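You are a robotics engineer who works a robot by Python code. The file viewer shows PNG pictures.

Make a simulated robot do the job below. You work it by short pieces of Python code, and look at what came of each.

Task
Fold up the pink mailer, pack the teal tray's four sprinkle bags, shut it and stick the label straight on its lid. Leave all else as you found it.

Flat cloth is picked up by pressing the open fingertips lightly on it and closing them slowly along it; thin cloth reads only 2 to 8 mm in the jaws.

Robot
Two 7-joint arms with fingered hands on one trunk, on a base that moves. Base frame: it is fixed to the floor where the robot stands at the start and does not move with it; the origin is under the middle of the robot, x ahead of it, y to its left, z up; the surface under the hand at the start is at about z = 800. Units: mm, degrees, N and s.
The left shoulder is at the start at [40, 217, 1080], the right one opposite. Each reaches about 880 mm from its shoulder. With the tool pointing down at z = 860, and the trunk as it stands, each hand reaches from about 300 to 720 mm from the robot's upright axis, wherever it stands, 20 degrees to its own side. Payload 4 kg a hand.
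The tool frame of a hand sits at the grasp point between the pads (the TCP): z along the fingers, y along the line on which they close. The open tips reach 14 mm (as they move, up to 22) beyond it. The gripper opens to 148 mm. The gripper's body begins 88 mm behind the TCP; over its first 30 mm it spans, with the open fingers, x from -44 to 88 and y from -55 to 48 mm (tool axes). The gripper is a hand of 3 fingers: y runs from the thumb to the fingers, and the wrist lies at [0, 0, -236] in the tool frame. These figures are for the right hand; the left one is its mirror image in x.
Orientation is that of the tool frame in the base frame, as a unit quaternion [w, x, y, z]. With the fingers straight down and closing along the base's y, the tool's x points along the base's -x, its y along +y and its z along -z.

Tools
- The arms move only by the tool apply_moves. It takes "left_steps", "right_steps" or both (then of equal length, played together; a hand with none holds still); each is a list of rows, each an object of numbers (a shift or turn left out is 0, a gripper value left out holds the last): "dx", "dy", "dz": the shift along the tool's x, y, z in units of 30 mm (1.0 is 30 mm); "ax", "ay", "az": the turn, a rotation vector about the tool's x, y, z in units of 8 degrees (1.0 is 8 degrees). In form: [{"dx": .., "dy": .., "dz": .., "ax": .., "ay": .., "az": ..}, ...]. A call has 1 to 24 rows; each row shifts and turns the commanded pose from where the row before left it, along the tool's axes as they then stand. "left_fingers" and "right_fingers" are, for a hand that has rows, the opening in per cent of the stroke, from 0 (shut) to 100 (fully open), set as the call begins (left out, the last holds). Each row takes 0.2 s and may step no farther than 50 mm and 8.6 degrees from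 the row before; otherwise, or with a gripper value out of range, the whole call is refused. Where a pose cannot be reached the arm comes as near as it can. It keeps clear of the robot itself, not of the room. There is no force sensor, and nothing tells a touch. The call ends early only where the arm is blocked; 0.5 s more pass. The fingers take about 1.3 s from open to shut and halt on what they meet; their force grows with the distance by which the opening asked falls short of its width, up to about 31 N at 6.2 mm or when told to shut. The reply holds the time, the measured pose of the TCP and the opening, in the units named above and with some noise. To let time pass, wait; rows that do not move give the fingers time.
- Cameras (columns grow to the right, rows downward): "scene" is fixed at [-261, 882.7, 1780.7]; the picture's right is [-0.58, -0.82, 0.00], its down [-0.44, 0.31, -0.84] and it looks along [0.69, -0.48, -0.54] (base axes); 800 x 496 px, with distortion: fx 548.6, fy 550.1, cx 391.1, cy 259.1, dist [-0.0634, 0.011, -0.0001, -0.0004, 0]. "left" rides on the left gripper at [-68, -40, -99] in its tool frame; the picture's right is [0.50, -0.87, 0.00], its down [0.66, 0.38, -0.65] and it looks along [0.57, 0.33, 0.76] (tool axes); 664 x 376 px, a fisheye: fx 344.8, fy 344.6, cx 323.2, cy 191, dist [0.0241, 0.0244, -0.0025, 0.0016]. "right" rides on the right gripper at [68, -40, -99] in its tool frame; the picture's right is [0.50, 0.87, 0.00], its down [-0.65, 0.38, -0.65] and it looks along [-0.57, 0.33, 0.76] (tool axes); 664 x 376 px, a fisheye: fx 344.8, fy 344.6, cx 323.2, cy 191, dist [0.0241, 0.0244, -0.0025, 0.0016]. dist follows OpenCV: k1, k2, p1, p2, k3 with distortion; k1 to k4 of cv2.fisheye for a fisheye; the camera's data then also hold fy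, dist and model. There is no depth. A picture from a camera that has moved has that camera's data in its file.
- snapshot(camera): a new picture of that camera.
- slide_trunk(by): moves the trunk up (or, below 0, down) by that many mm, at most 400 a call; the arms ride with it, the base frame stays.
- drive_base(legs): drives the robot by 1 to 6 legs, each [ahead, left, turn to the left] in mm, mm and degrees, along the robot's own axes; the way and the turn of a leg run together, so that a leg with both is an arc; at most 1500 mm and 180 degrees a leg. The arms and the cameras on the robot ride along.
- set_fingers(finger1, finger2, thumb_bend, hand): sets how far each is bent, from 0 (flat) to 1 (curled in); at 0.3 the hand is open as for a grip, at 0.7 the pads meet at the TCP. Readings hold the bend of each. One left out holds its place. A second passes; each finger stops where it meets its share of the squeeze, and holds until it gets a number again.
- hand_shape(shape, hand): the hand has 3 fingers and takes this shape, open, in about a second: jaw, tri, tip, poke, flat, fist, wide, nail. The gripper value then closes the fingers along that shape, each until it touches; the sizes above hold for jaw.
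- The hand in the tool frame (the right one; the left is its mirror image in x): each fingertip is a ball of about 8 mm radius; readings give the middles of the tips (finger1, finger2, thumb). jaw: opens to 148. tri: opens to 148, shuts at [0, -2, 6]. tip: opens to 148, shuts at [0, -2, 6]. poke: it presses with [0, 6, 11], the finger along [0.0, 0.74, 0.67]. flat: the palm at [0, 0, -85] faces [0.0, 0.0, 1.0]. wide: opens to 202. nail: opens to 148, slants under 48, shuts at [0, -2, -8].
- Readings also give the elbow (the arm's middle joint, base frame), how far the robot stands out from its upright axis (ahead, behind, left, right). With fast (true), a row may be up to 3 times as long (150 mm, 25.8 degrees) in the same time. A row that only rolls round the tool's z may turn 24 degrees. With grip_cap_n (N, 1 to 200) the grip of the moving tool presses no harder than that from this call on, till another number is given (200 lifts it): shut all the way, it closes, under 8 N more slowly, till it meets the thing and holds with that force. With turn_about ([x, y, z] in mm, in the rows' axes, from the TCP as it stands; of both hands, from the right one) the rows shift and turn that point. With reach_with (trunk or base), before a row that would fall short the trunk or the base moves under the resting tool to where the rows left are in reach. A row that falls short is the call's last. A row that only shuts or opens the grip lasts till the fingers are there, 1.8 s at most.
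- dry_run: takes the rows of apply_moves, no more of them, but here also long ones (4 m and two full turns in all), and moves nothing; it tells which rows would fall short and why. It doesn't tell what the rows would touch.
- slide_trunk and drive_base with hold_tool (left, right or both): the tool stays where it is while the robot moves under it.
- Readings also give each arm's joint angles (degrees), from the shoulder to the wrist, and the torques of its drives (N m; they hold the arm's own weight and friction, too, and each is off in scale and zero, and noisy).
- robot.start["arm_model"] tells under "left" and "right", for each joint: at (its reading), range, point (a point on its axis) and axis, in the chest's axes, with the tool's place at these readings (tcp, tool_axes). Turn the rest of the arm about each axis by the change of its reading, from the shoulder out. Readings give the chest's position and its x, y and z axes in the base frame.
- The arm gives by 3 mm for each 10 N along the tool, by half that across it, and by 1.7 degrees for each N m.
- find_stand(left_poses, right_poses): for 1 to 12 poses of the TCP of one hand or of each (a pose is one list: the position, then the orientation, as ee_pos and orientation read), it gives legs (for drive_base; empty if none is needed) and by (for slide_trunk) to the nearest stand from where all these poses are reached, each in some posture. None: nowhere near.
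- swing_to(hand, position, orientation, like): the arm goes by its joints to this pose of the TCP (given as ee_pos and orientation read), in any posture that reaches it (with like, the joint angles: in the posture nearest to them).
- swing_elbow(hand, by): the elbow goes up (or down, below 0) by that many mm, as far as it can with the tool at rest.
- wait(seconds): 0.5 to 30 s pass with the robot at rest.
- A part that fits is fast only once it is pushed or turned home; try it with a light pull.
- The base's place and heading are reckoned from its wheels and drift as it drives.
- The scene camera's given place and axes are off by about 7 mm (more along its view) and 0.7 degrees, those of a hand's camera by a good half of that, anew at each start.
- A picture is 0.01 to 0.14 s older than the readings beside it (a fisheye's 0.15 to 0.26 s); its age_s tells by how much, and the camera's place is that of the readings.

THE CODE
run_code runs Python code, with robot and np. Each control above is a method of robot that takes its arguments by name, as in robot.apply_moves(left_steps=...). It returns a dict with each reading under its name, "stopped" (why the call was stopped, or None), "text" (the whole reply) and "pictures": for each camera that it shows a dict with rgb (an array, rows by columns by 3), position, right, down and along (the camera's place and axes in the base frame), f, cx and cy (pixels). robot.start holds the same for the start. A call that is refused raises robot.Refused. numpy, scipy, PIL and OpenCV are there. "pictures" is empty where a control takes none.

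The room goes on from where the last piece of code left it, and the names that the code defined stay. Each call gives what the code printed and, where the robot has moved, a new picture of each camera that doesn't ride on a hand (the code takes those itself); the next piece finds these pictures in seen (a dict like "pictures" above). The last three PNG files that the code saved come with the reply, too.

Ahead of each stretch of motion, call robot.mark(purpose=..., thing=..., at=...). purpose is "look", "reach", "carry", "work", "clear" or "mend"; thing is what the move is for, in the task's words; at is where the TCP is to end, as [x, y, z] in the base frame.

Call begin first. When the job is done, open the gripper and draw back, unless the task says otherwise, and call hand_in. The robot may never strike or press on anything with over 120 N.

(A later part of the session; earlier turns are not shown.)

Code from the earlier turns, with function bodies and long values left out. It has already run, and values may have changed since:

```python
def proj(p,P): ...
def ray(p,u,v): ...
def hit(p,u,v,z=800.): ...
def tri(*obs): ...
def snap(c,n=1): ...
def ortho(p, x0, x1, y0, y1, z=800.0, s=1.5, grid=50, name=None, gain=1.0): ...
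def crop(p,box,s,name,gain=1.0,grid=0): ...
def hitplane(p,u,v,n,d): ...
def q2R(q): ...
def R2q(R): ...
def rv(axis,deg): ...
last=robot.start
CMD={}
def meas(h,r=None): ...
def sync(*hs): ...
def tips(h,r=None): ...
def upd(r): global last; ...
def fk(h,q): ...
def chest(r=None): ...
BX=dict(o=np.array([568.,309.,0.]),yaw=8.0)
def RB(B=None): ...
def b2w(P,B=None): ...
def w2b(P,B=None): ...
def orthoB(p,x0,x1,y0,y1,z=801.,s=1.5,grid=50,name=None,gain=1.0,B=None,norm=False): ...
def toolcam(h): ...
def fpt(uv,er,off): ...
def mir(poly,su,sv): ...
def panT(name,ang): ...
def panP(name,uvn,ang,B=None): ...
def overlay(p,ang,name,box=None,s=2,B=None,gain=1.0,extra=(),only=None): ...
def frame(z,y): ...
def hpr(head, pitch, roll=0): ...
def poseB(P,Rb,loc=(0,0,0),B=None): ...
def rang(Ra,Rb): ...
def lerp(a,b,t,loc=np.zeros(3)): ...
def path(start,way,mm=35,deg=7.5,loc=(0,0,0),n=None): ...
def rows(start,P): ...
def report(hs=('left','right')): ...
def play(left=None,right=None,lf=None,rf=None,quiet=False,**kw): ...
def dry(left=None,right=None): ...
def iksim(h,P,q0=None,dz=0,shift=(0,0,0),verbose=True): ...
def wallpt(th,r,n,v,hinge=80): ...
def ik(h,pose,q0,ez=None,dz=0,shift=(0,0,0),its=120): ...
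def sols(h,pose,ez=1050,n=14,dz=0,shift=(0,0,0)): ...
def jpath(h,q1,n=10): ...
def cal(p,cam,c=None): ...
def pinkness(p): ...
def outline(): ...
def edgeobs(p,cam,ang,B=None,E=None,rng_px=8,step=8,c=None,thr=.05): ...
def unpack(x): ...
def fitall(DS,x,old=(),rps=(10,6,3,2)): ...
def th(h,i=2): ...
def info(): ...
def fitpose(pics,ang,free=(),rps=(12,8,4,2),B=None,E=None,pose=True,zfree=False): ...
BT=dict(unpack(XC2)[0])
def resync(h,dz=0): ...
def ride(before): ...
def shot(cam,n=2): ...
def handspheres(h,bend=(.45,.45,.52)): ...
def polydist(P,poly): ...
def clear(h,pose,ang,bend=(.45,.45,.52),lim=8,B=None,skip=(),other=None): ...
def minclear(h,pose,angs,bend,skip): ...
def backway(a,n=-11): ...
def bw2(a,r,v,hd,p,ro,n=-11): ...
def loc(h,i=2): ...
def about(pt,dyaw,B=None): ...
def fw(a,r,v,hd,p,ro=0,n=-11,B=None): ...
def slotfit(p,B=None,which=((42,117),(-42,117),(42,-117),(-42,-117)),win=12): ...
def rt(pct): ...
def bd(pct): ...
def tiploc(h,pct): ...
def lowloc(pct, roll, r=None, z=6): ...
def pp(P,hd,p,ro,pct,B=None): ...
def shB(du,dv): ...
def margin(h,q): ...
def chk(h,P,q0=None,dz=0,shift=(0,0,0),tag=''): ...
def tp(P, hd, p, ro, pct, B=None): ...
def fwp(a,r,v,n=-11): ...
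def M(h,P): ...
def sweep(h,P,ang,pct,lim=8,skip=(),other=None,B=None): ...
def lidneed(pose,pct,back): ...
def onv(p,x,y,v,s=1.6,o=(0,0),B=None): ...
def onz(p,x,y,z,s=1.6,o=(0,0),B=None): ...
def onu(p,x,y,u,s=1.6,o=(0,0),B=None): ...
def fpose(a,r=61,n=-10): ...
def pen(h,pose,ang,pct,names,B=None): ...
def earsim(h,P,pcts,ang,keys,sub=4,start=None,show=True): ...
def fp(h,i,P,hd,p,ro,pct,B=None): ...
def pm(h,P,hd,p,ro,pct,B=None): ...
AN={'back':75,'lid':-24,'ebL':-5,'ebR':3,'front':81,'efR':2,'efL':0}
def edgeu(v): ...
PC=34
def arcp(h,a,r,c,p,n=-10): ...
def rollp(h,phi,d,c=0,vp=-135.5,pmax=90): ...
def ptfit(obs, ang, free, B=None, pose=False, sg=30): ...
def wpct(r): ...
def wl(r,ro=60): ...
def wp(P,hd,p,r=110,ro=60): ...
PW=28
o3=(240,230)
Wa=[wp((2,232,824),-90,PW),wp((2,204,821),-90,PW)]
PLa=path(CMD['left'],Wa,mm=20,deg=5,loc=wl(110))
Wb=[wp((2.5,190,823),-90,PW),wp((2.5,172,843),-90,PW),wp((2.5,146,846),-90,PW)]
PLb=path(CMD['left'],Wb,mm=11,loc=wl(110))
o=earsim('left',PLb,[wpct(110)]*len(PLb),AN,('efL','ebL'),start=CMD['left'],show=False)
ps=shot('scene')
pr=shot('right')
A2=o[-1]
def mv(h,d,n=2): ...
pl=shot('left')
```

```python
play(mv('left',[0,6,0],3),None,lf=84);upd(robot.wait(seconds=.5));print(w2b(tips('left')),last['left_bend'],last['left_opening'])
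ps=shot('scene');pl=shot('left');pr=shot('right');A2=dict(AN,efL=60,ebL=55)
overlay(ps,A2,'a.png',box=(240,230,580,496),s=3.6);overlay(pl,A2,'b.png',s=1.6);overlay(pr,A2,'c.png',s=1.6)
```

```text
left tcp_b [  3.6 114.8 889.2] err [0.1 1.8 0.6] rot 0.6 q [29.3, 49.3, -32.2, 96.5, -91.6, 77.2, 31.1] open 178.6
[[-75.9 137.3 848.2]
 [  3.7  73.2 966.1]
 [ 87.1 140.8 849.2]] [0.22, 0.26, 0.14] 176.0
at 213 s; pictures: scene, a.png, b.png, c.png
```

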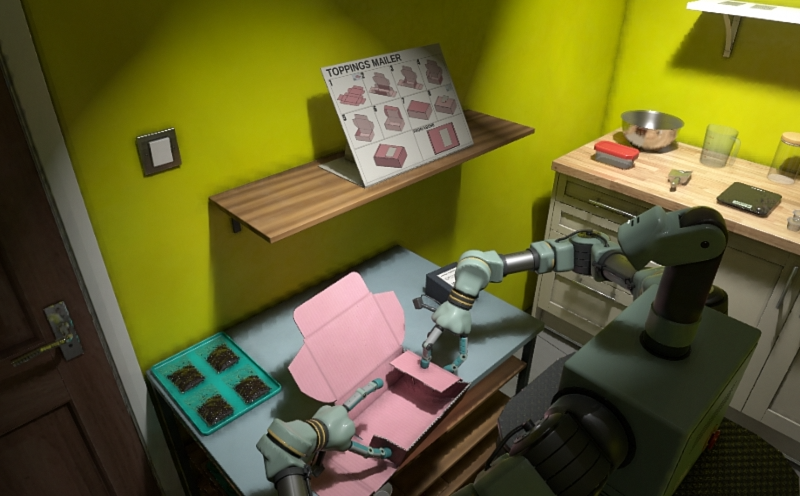

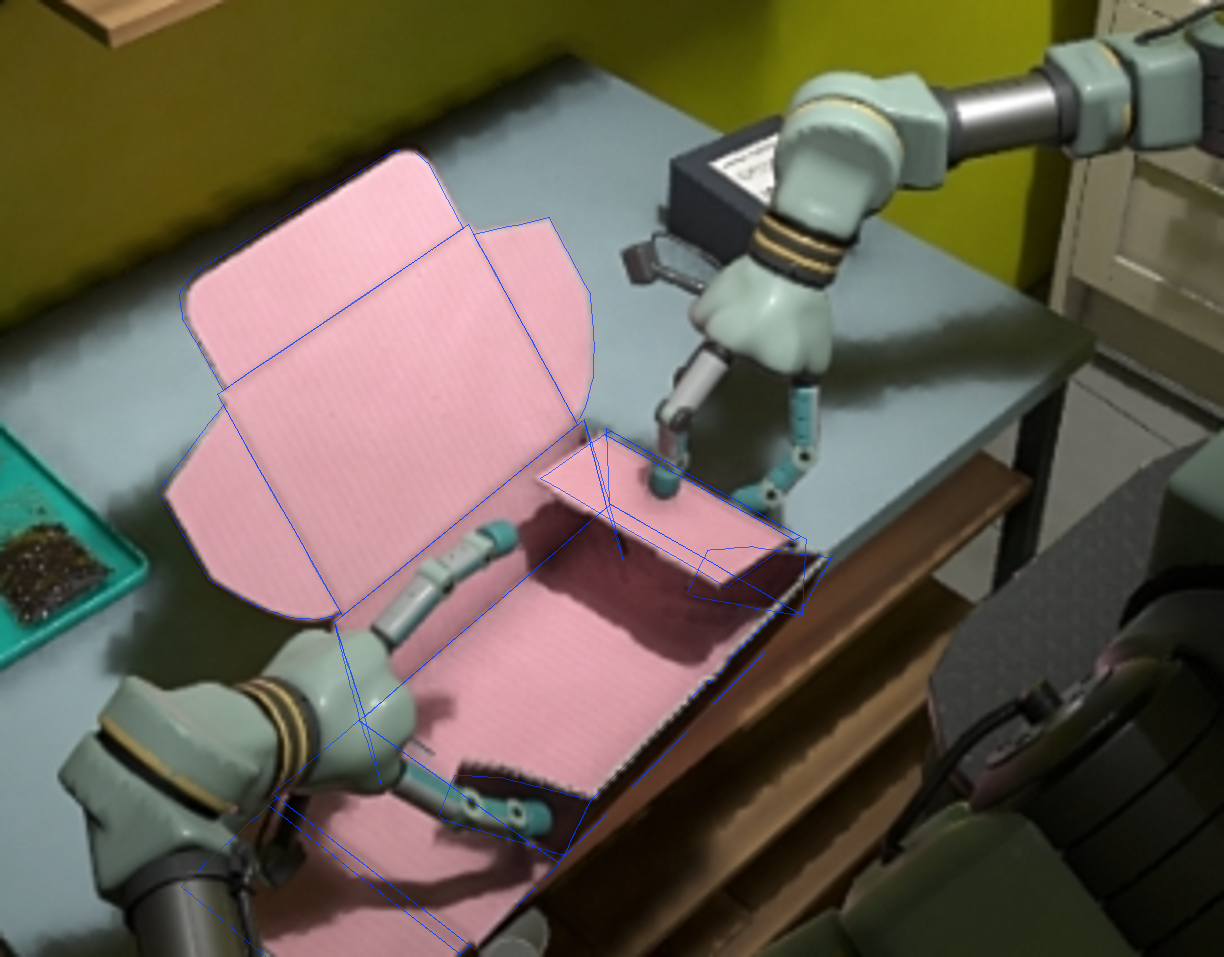

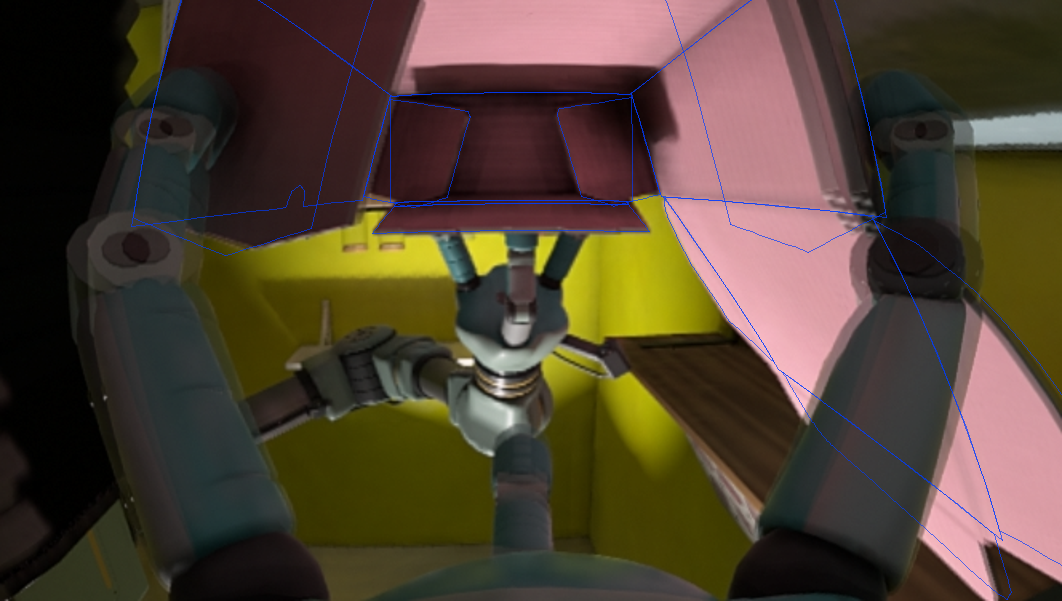

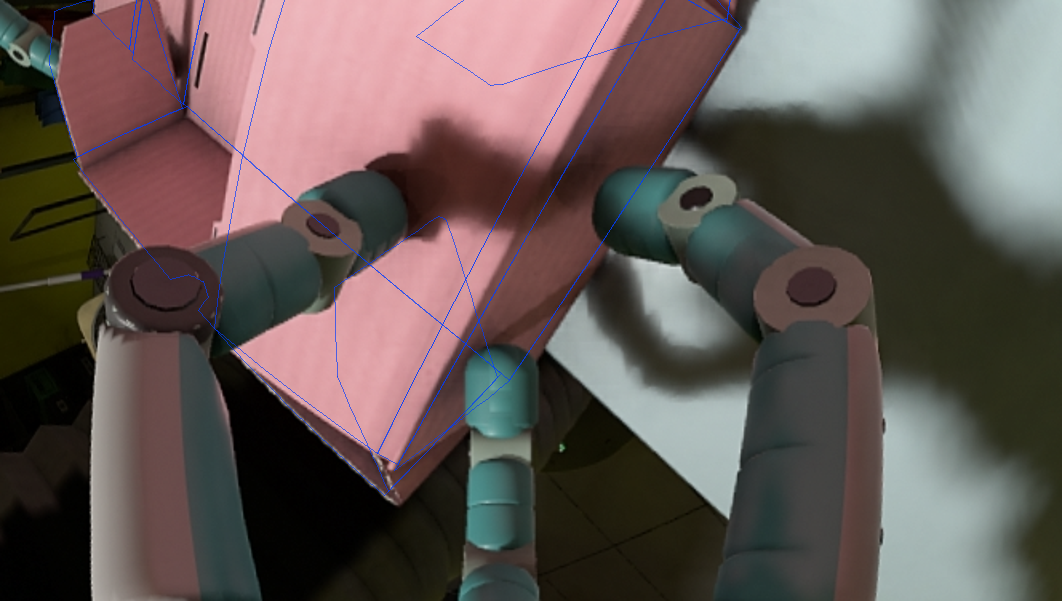

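```python
upd(robot.wait(seconds=1.5));print(w2b(tips('left')),last['left_bend'],last['left_opening'],w2b(tips('right')),last['right_joint torques'])
ps=shot('scene');pl=shot('left');pr=shot('right');A2=dict(AN,efL=65,ebL=55)
overlay(ps,A2,'a.png',box=(240,230,580,496),s=3.6);overlay(pl,A2,'b.png',s=1.6);overlay(pr,A2,'c.png',s=1.6)
```

```text
[[-68.4 131.  848.6]
 [  2.2  71.7 958.2]
 [ 78.8 134.  848.9]] [0.3, 0.3, 0.29] 147.7 [[  28.7 -135.3  862.7]
 [ -29.8 -130.5  862.1]
 [   3.5  -91.2  888.2]] [17.92, 0.77, 5.45, 1.55, 0.32, -0.26, 0.05]
at 215 s; pictures: scene, a.png, b.png, c.png
```

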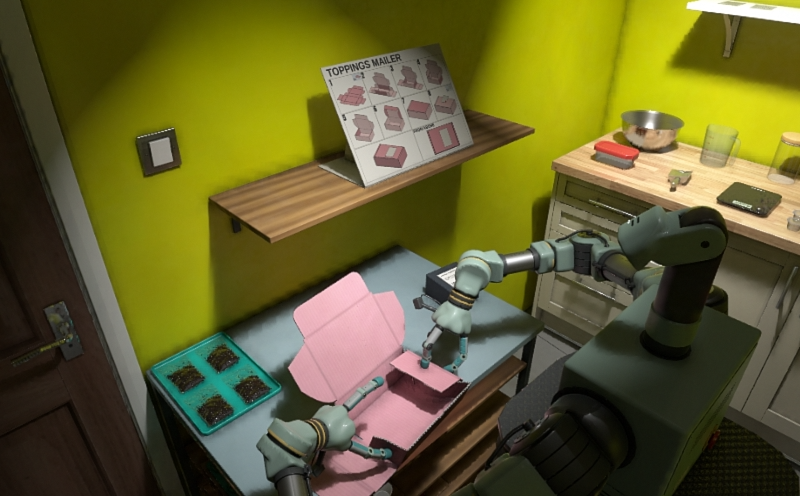

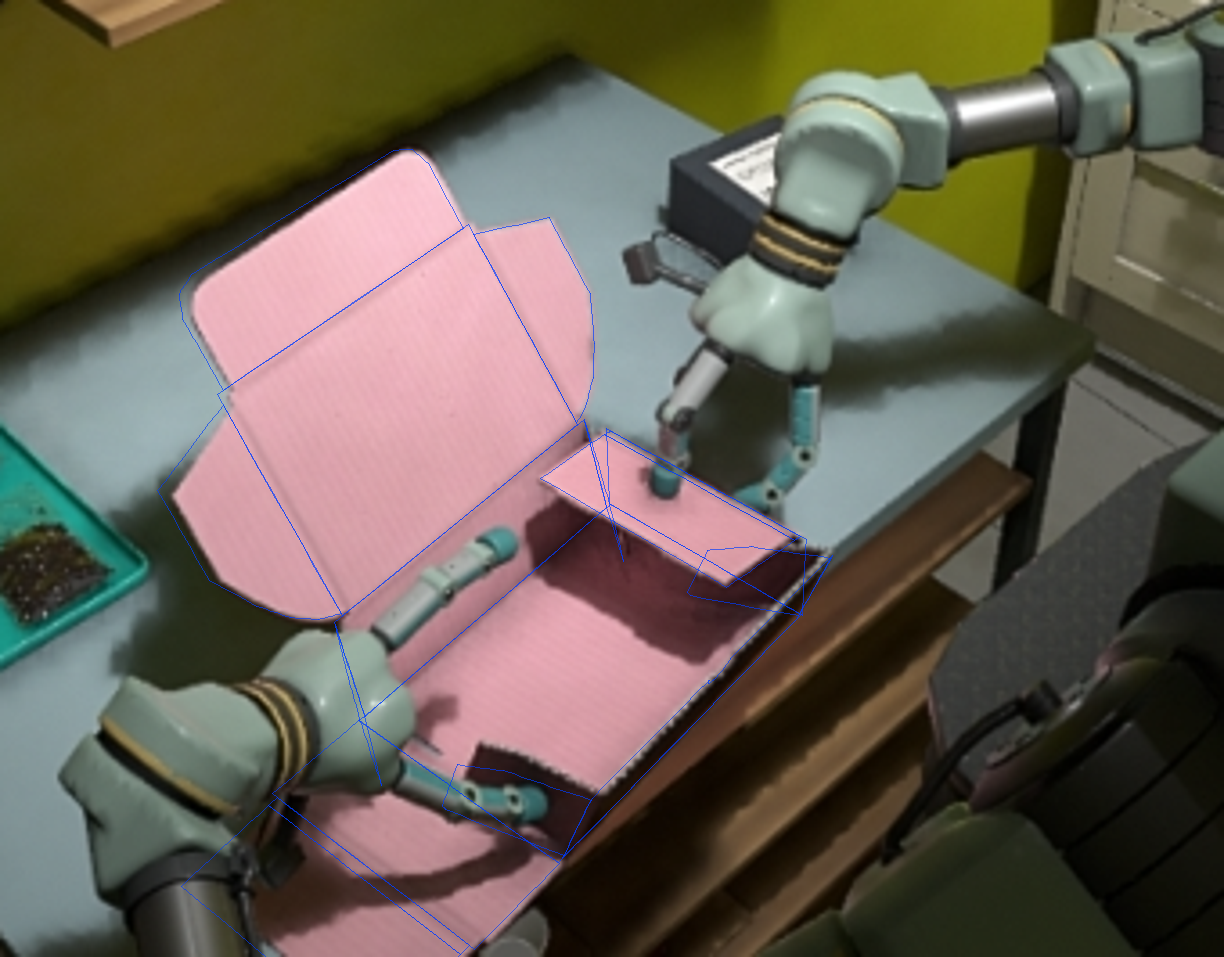

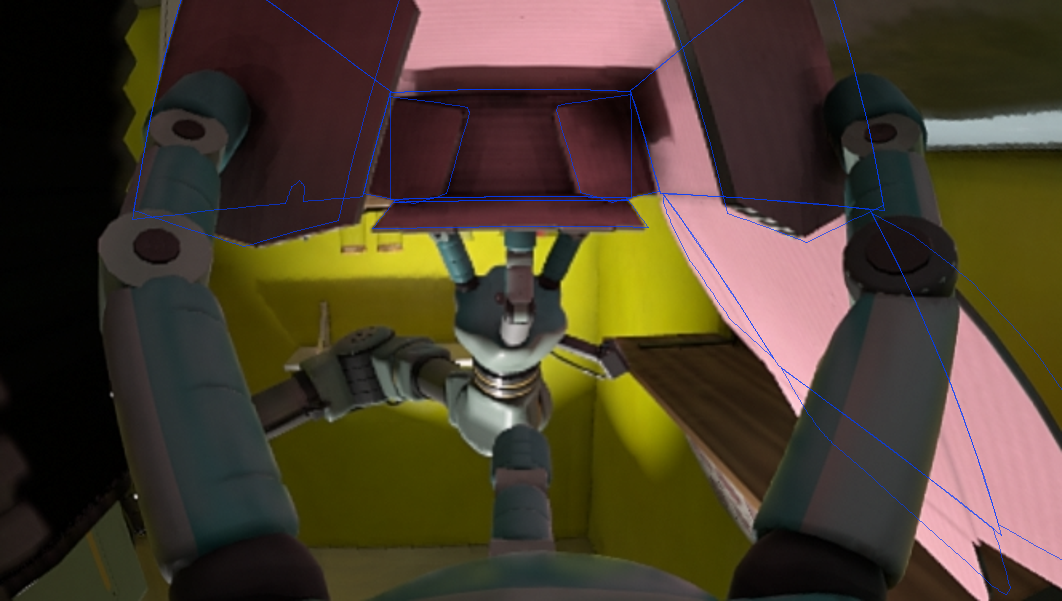

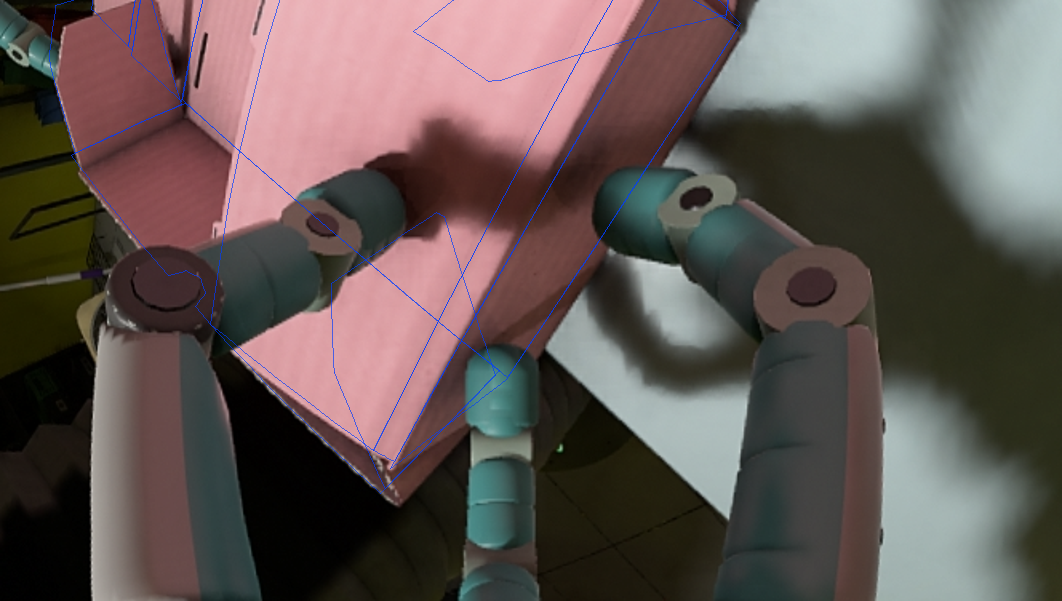

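```python
print(last['left_shape'],last['left_joint angles'])
BX['o']=b2w([0,-3,0])
A3=dict(AN,efL=45,ebL=35,back=88,front=86)
def lp(T,hd,p,ro,pct): return poseB(T,hpr(hd,p,ro),tiploc('left',pct)[2])
def f2pos(ps_,pct): return w2b(ps_[0]+ps_[1]@tiploc('left',pct)[1])
res=[]
for pct in (50,60,70):
  for hd in (-80,-90,-100,-110):
    for p_ in (22,30,38):
      for ro in (-35,-25,-15):
        d=f2pos(lp((0,0,809.5),hd,p_,ro,pct),pct)
        if d[2]>865 or d[2]<845: continue
        T=np.array([91-d[0],106-d[1],809.5]);ps_=lp(T,hd,p_,ro,pct)
        c=clear('left',ps_,A3,bd(pct),lim=6,skip=('thT','th2','f2T'))
        res.append((min(c.values()) if c else 6,pct,hd,p_,ro,T.round(),round(d[2]),c))
for r in sorted(res,key=lambda r:-r[0])[:12]:print(r)
```

```text
wide [29.1, 49.5, -32.0, 96.7, -91.8, 76.8, 31.6]
(3, 50, -110, 30, -15, array([ 49., 151., 810.]), 857, {'f22~back': 3, 'f22~ebL': 6, 'th1~ebL': 4, 'th1~oL': 3, 'th1~table': 5})
(3, 50, -110, 38, -15, array([ 51., 157., 810.]), 853, {'f22~back': 3, 'f20~wL': 4, 'palm~wL': 3})
(2, 50, -90, 30, -25, array([ 27., 128., 810.]), 848, {'f22~back': 2, 'f22~ebL': 4, 'th0~ebL': 3, 'th1~ebL': 5, 'th1~oL': 3, 'th1~table': 6})
(2, 60, -100, 22, -35, array([ 12., 134., 810.]), 845, {'f22~back': 2, 'f22~ebL': 4, 'th1~oL': 3, 'th1~table': 6})
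(2, 70, -110, 22, -35, array([  8., 154., 810.]), 850, {'f22~back': 2, 'f22~ebL': 4})
(2, 70, -110, 30, -35, array([ 10., 159., 810.]), 847, {'f22~back': 2, 'f22~ebL': 5})
(1, 60, -90, 22, -35, array([  9., 120., 810.]), 845, {'f22~back': 1, 'f22~ebL': 3, 'th1~oL': 3, 'th1~table': 6})
(1, 70, -100, 22, -35, array([  1., 138., 810.]), 850, {'f22~back': 1, 'f22~ebL': 3})
(1, 70, -100, 30, -35, array([  2., 144., 810.]), 847, {'f22~back': 1, 'f22~ebL': 3})
(0, 50, -80, 30, -25, array([ 24., 117., 810.]), 848, {'f22~back': 0, 'f22~ebL': 3, 'th1~oL': 3, 'th1~table': 6})
(0, 60, -80, 22, -35, array([  7., 106., 810.]), 845, {'f22~back': 0, 'f22~ebL': 1, 'th1~oL': 3, 'th1~table': 6})
(0, 60, -90, 22, -25, array([ 17., 126., 810.]), 858, {'f22~back': 0, 'f22~lid': 6, 'f22~ebL': 3, 'f21~wL': 6, 'th1~oL': 2, 'th1~table': 5})
at 215 s; pictures: none, as the robot has not moved
```

```python
PLr=path(CMD['left'],[(CMD['left'][0]+RB()@[2,75,6],CMD['left'][1])],mm=20)
LP=60;TT=np.array([17,137,809.5])
for ro in(-50,-40,-30,-25):print(ro,f2pos(lp(TT,-100,26,ro,LP),LP).round(1))
A4=dict(AN,efL=45,ebL=35,back=74)
W=[poseB([25,225,885],hpr(-97,27,-20)),lp(TT+[6,70,18],-100,26,-50,LP),lp(TT+[0,0,12],-100,26,-50,LP)]
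PLs=path(PLr[-1],W,mm=25,deg=8.4)
sweep('left',PLs,A4,[100,85,70]+[LP]*(len(PLs)-3),lim=9);q=chk('left',PLr+PLs)
robot.mark(purpose='reach',thing='pink mailer back wall',at=[float(x) for x in W[-1][0]])
play(PLr,None);upd(robot.hand_shape(shape='jaw',hand='left'))
ps=shot('scene');pl=shot('left')
overlay(ps,A4,'a.png',box=(240,230,580,496),s=3.6);overlay(pl,A4,'b.png',s=1.6)
```

```text
-50 [103.8 114.7 823.7]
-40 [ 98.6 108.8 837.4]
-30 [ 91.  103.8 850.3]
-25 [ 86.3 101.6 856.3]
left 16 {'f22~back': (5, 15), 'f2T~back': (4, 15), 'f22~ebL': (5, 15), 'f2T~ebL': (5, 15)}
 left n 20 worst 0.0 marg 51 qend [ 54.  44. -67.  64. -69.  85. 108.] elb [-164.  411. 1035.] minelbz 994
left tcp_b [  4.1 190.5 894.2] err [-1.4 -0.5 -0.4] rot 0.5 q [27.7, 56.1, -29.7, 90.1, -84.7, 83.6, 18.8] open 167.9
at 217 s; pictures: scene, a.png, b.png
```

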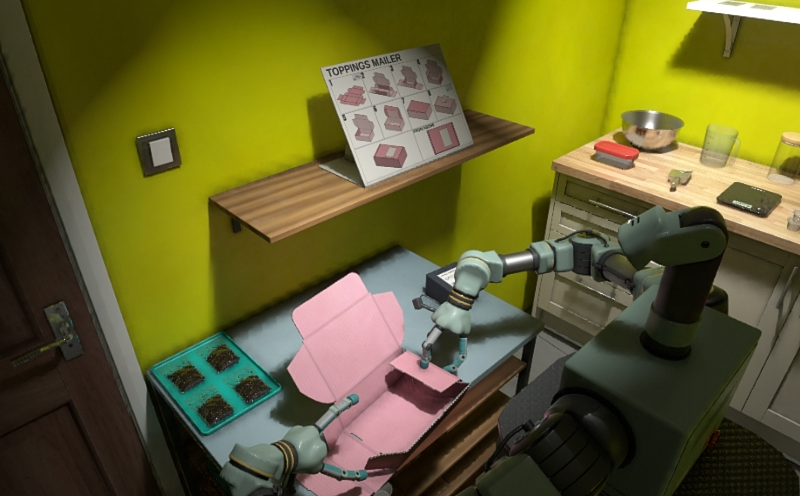

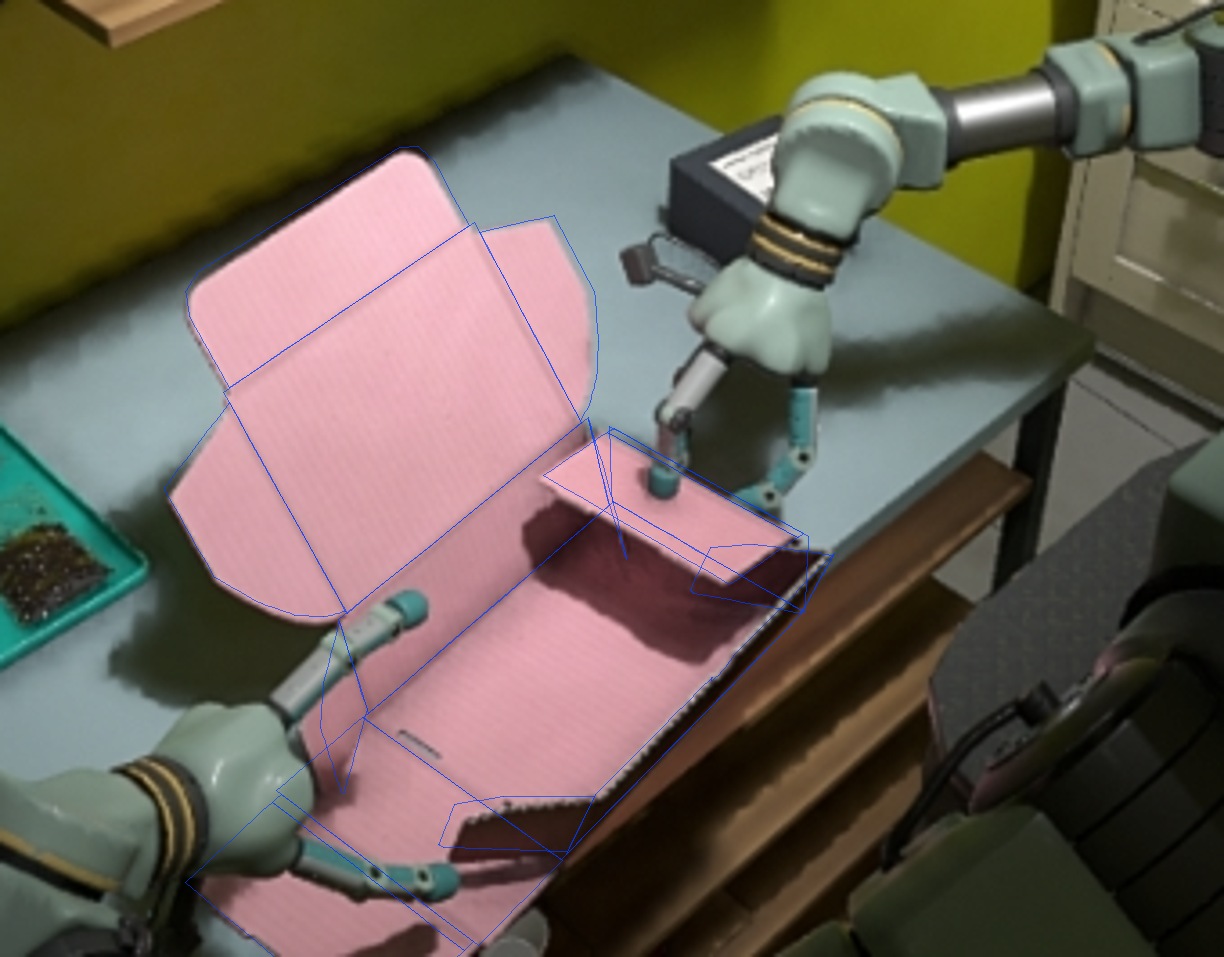

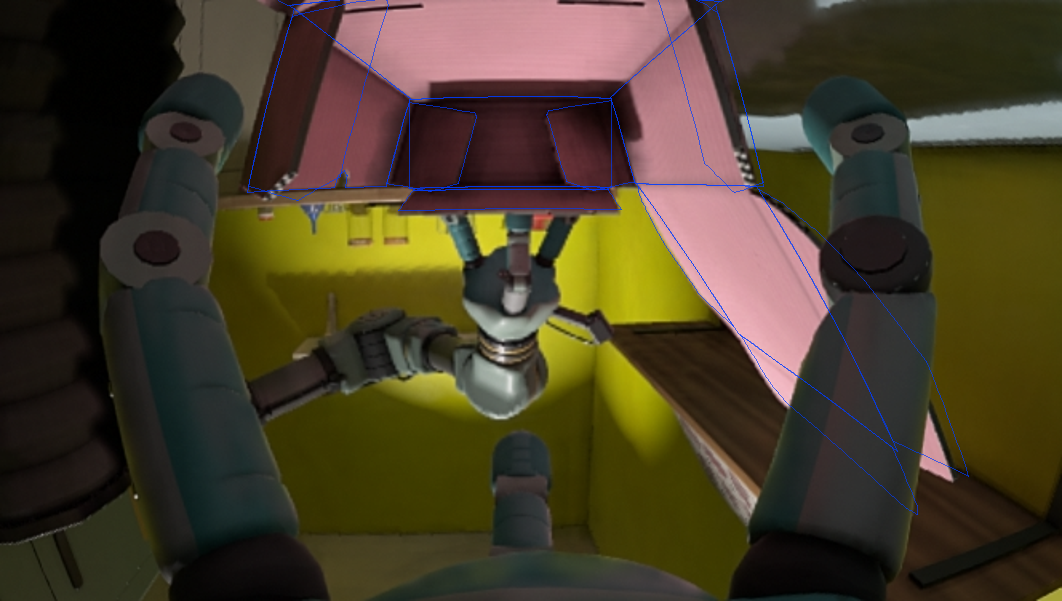

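```python
AN.update(efL=35,ebL=22,back=74,front=74)
W=[poseB([30,228,885],hpr(-97,27,-20)),lp(TT+[8,72,16],-100,26,-50,LP),lp(TT+[0,0,10],-100,26,-50,LP)]
PLs=path(CMD['left'],W,mm=25,deg=8.4)
sweep('left',PLs,AN,[100,85,70]+[LP]*(len(PLs)-3),lim=9)
play(PLs,None,lf=LP);print(w2b(tips('left')))
ps=shot('scene');pl=shot('left')
overlay(ps,AN,'a.png',box=(240,230,580,496),s=3.6);overlay(pl,AN,'b.png',s=1.6)
```

```text
left 16 {'f22~back': (6, 15), 'f2T~back': (5, 15), 'f22~ebL': (6, 15), 'f2T~ebL': (6, 15)}
left tcp_b [ 55.1 122.  852.4] err [ 0.2  1.2 -0. ] rot 0.5 q [44.0, 40.8, -44.3, 66.0, -89.3, 95.2, 111.6] open 89.5
[[ 41.1  96.  895.4]
 [104.1 115.6 833.7]
 [ 17.  138.3 817.8]]
at 221 s; pictures: scene, a.png, b.png
```

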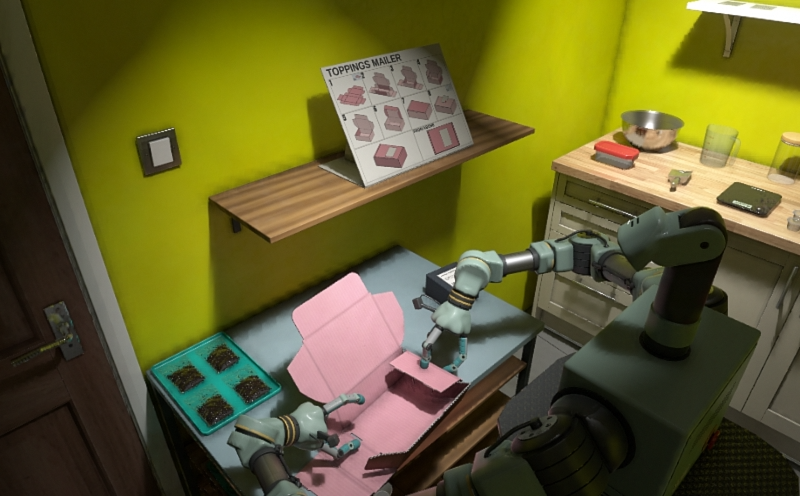

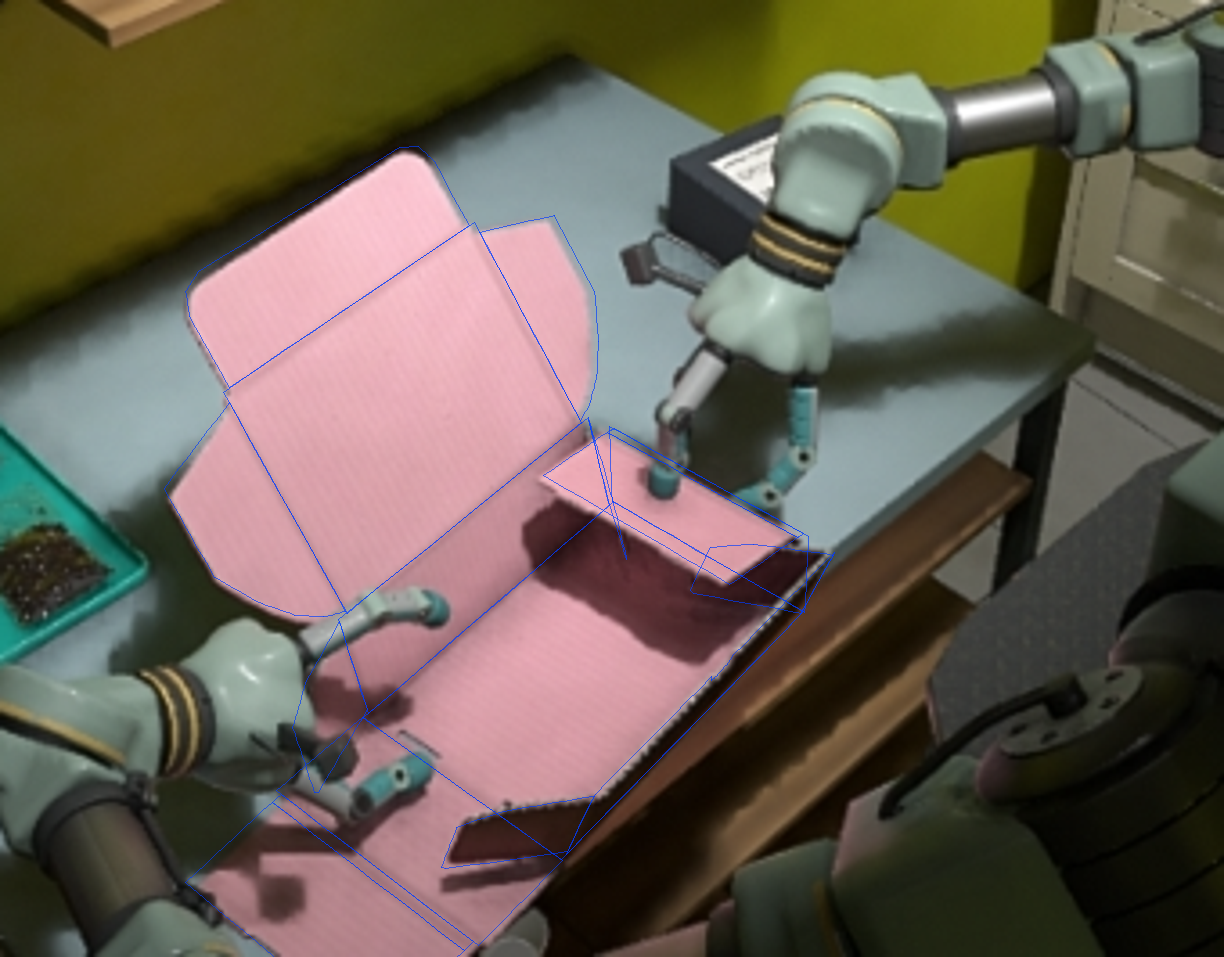

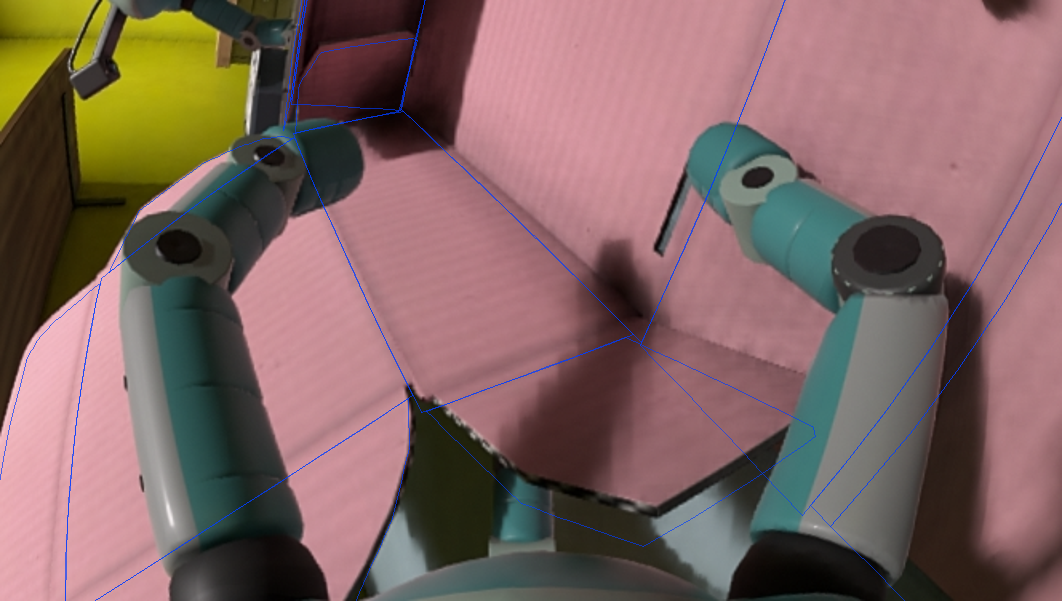

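```python
off=w2b(tips('left'))[2]-(TT+[0,0,10]);print(off)
TT2=TT+[-3,0,-7.5]
PL=path(CMD['left'],[lp(TT2,-100,26,-50,LP)],n=3)
robot.mark(purpose='work',thing='pink mailer back wall',at=[float(x) for x in lp(TT2,-100,26,-31,LP)[0]])
play(PL,None);print(w2b(tips('left')),last['left_joint torques'])
# right hand: ease off along the wall's spring-back
mid=w2b(CMD['right'][0]+CMD['right'][1]@lowloc(PC,-180));print(mid)
Wr=[pm('right',(mid[0],-136,862),86,32,-180,PC),pm('right',(mid[0],-160,857),86,14,-180,PC),pm('right',(mid[0]-2,-192,848),84,8,-180,PC)]
PR=path(CMD['right'],Wr,mm=14,deg=8,loc=lowloc(PC,-180))
PL=[CMD['left']]*3+path(CMD['left'],[lp(TT2,-100,26,-31,LP)],n=len(PR)-3,loc=tiploc('left',LP)[2])
play(PL,PR);print(w2b(tips('left')),w2b(tips('right')))
ps=shot('scene');pl=shot('left');pr=shot('right');A2=dict(AN,back=87,oR=52,sR=33,iR=4,efR=80,ebR=80)
overlay(ps,A2,'a.png',box=(240,230,580,496),s=3.6);overlay(pl,A2,'b.png',s=1.6);overlay(pr,A2,'c.png',s=1.6)
```

```text
[ 0.   1.3 -1.7]
left tcp_b [ 50.4 124.  841.7] err [-1.5  3.2  6.8] rot 1.0 q [43.7, 40.1, -45.1, 63.7, -89.0, 96.0, 109.9] open 85.0
[[ 37.5  98.1 885.1]
 [ 99.  117.7 821.9]
 [ 15.1 139.5 812.4]] [11.64, 4.9, 2.28, 0.34, -1.74, -2.12, -0.45]
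[  -0.5 -127.   859. ]
left tcp_b [ 36.8 120.2 845.6] err [-1.3  1.9  0.6] rot 0.5 q [40.1, 42.0, -41.9, 71.4, -89.8, 92.8, 95.5] open 37.7
right tcp_b [  -3.7 -198.1  866.9] err [-0.8 -2.5  1.6] rot 0.4 q [42.2, 41.1, -56.4, 68.7, -58.3, 81.2, -124.9] open 51.2
[[ 24.5 108.8 859.5]
 [ 59.2 111.7 843.4]
 [ 24.9 127.7 823.5]] [[  25.5 -197.4  850. ]
 [ -31.1 -191.1  849.2]
 [  -2.8 -188.1  898.4]]
at 226 s; pictures: scene, a.png, b.png, c.png
```

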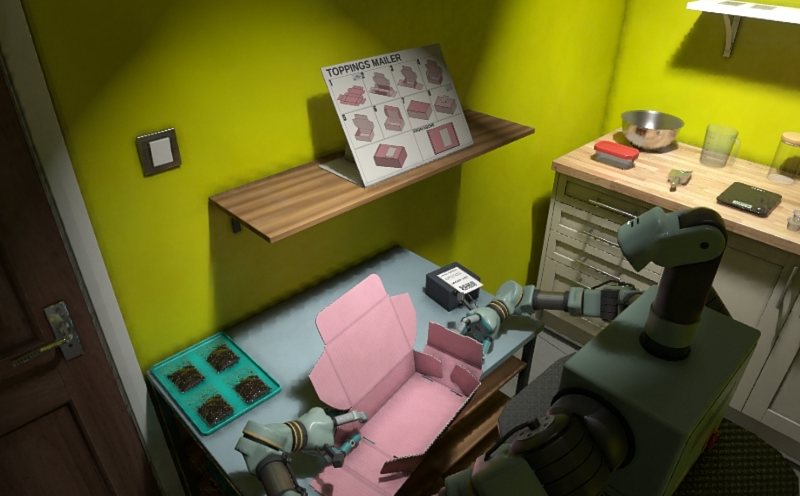

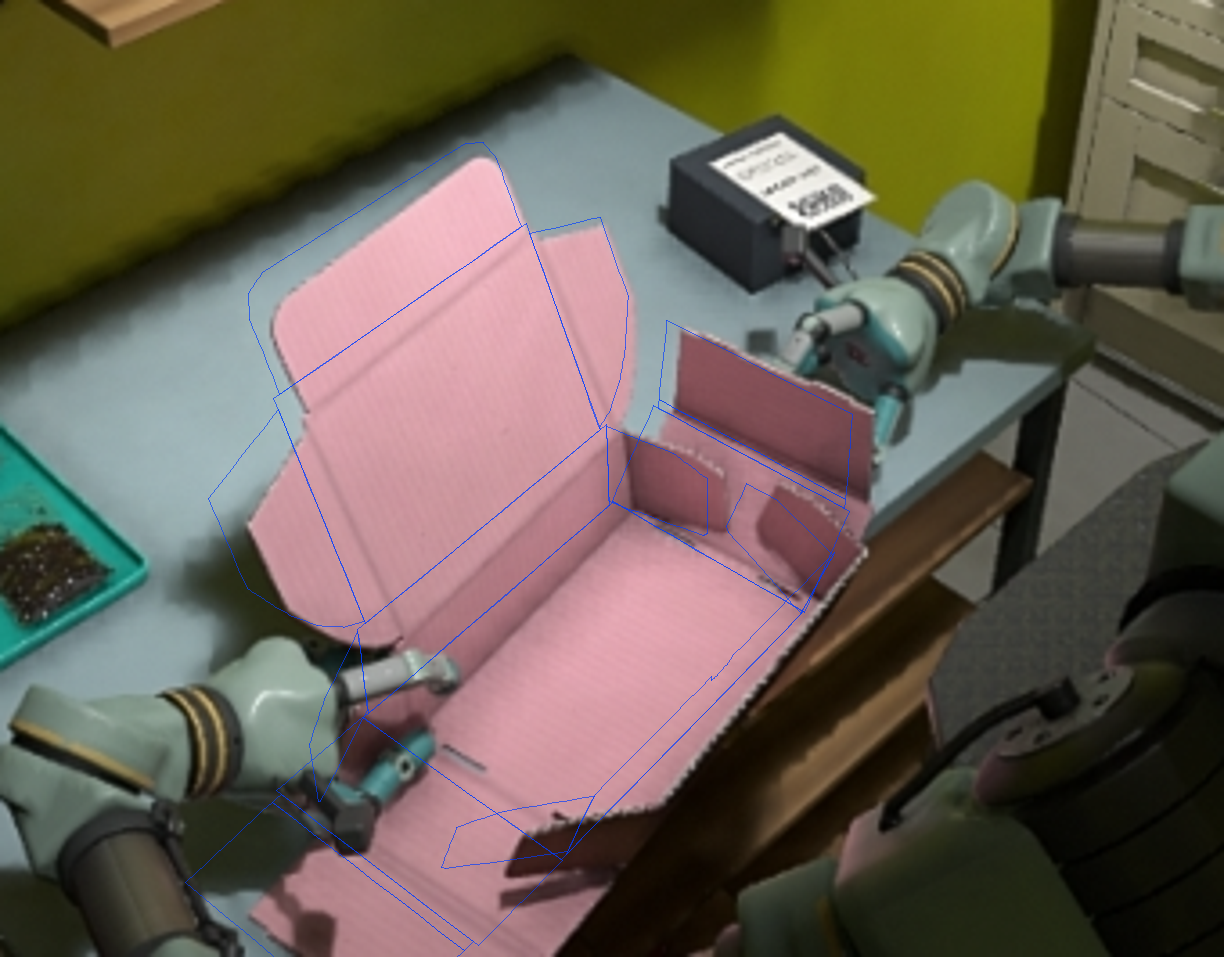

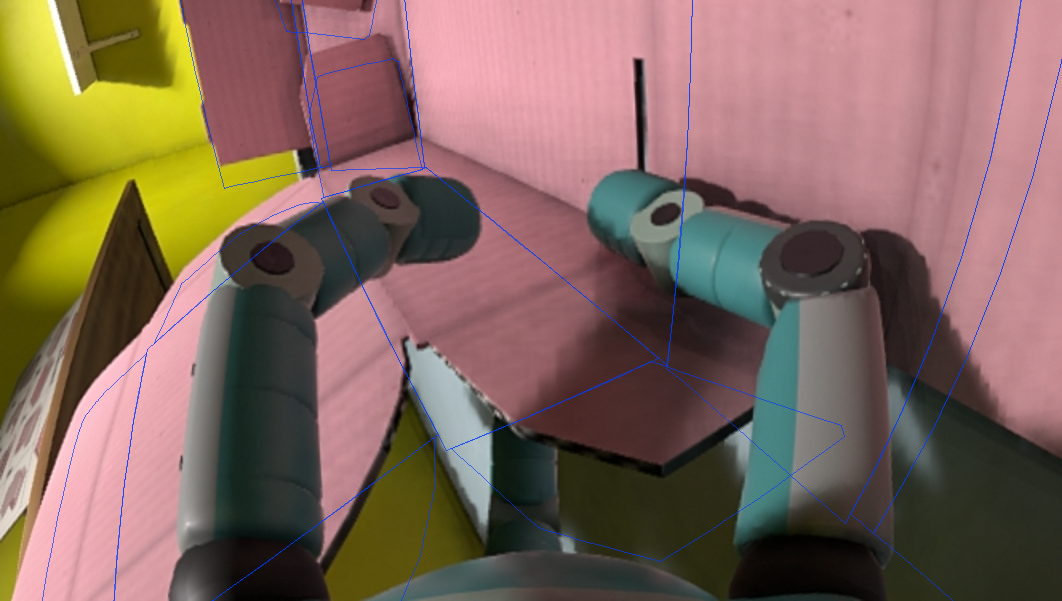

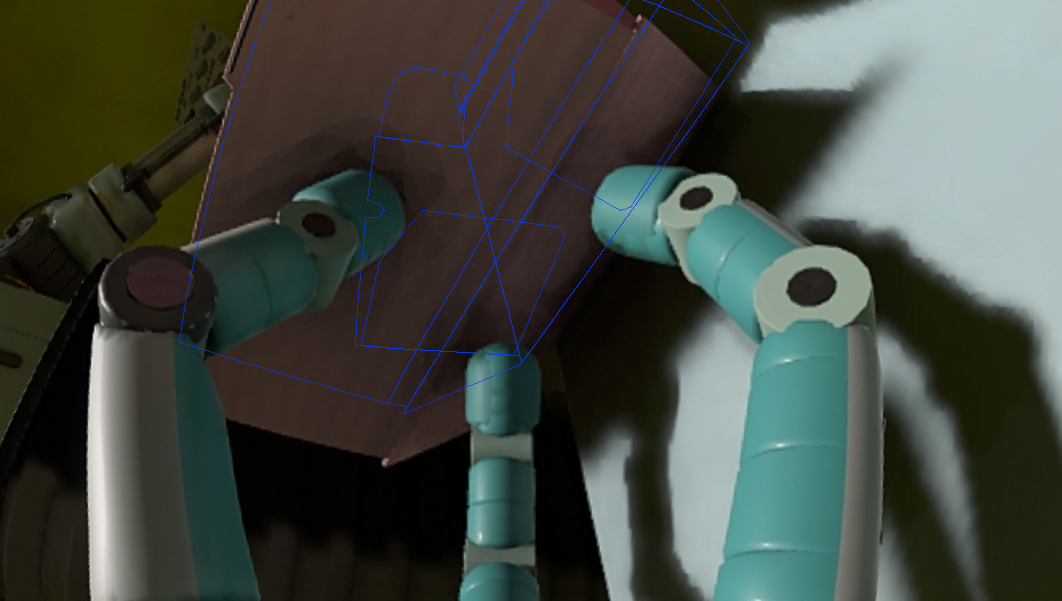

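```python
print(last['text'][:1500])
o0=(0,0)
obs=[(ps,'floor',(58,117.5),(443,745),3.6,o3),(ps,'floor',(26,117.5),(485,770),3.6,o3),(ps,'front',(-153.5,-120),(865,548),3.6,o3),(ps,'front',(-153.5,120),(663,804),3.6,o3),(ps,'iR',(74,-274),(680,329),3.6,o3),(ps,'iR',(-74,-274),(872,414),3.6,o3),
(ps,'lid',(308.5,-113),(527,232),3.6,o3),(ps,'lid',(308.5,113),(305,412),3.6,o3),(ps,'iL',(74,274),(248,917),3.6,o3),(ps,'back',(152.5,-120),(624,430),3.6,o3),(ps,'floor',(80,-122),(634,508),3.6,o3),(ps,'back',(152.5,116),(403,640),3.6,o3),(ps,'floor',(-58,-117.5),(795,595),3.6,o3),(ps,'floor',(-26,-117.5),(759,578),3.6,o3),
(pl,'floor',(58,117.5),(643,168),1.6,o0),(pl,'floor',(26,117.5),(638,59),1.6,o0),(pl,'back',(152.5,116),(408,340),1.6,o0),(pl,'ebL',(135,196),(663,468),1.6,o0),(pl,'floor',(80,-122),(416,137),1.6,o0),(pl,'iR',(74,-274),(222,165),1.6,o0),(pl,'ebR',(85,-196),(385,36),1.6,o0),(pr,'oR',(-81,-197.5),(385,465),1.6,o0),(ps,'efR',(-85,-196),(757,532),3.6,o3),(ps,'efL',(-135,196),(520,835),3.6,o3)]
B0=dict(BX);B0['o']=b2w([-25,0,0]);B0['yaw']+=3
B2,A2=ptfit(obs,dict(AN,back=80,oR=52,sR=33,iR=4,efR=80,ebR=80),('back','front','lid','oR','sR','ebL','efL','ebR','efR'),B=B0,pose=True,sg=15)
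BX.update(B2);AN.update(A2);print('BT',w2b(BX['o'],BT),BX['yaw']-BT['yaw'],'edge',[(v,round(edgeu(v))) for v in(-124,-94,0,124,260)])
print(w2b(tips('right')),w2b(tips('left')))
overlay(ps,AN,'a.png',box=(240,230,580,496),s=3.6);overlay(pl,AN,'b.png',s=1.6);overlay(pr,AN,'c.png',s=1.6)
```

```text
time_s: 226.1
left_ee_pos: [441.3, 475.6, 845.6]
left_orientation: [0.514, 0.809, 0.259, -0.117]
left_opening: 37.7
left_shape: jaw
left_bend: [0.63, 0.63, 0.59]
left_fingertips: [[-18.1, 10.6, 5.7], [20.2, 12.0, 5.1], [0.1, -25.7, 5.0]]
left_joint angles: [40.1, 42.0, -41.9, 71.4, -89.8, 92.8, 95.5]
left_joint torques: [15.04, 7.06, 5.4, 2.76, 0.74, 0.4, 0.05]
left_elbow: [140.1, 696.7, 981.0]
right_ee_pos: [482.9, 157.5, 866.9]
right_orientation: [-0.652, 0.754, 0.055, -0.048]
right_opening: 51.2
right_shape: jaw
right_bend: [0.56, 0.56, 0.56]
right_fingertips: [[29.0, 16.1, 6.3], [-28.0, 17.0, 6.4], [-0.2, -32.6, 5.4]]
right_joint angles: [42.2, 41.1, -56.4, 68.7, -58.3, 81.2, -124.9]
right_joint torques: [17.25, 5.53, 5.16, 2.07, 1.05, 0.63, 0.05]
right_elbow: [266.1, -179.1, 984.4]
left joints allow a turn about the tool's z of: [260.0, -70.0]
right joints allow a turn about the tool's z of: [340.0, -50.0]
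trunk travel left (down, up): [-360.0, 145.0]
robot x, y, heading: [-38.4, 220.1, 7.8]
stands out: [603.0, 276.0, 524.0, 514.0]
chest position: [-33.1, 222.0, 1187.4]
chest axes: [[0.991, 0.1337, -0.0042], [-0.1337, 0.991, -0.0001], [0.0042, 0.0007, 1.0]]
[ -2.  -14.3   1.5] {'back': 83.5, 'front': 77.8, 'lid': -22.3, 'oR': 56.3, 'sR': 32.5, 'ebL': 7.7, 'efL': 39.3, 'ebR': 91.2, 'efR': 80.0} [[2.1, 1.2], [2.0, 1.1], [1.1, -1.9], [0.1, -2.0], [0.6, -0.1], [1.9, 0.0], [1.1, -0.2], [-1.0, 2.1], [2.6, -0.0], [1.1, -0.6], [0.8, 0.2], [1.6, 1.2], [3.3, 0.8], [1.7, -0.1], [0.6, 3.2], [1.5, 0.7], [5.2, -1.0], [0.2, -0.0], [2.0, 2.4], [-2.8, 3.7], [-0.6, -2.1], [-1.6, 2.7], [-0.4, -0.5], [1.7, -0.4]]
BT [-148.7   38.3    0. ] 10.458119826221937 edge [(-124, -40), (-94, -34), (0, -17), (124, 6), (260, 31)]
[[  37.4 -186.5  850. ]
 [ -18.6 -175.9  849.2]
 [   9.9 -175.   898.4]] [[ 60.2 118.9 859.5]
 [ 94.9 119.  843.4]
 [ 62.  137.6 823.5]]
at 226 s; pictures: a.png, b.png, c.png
```

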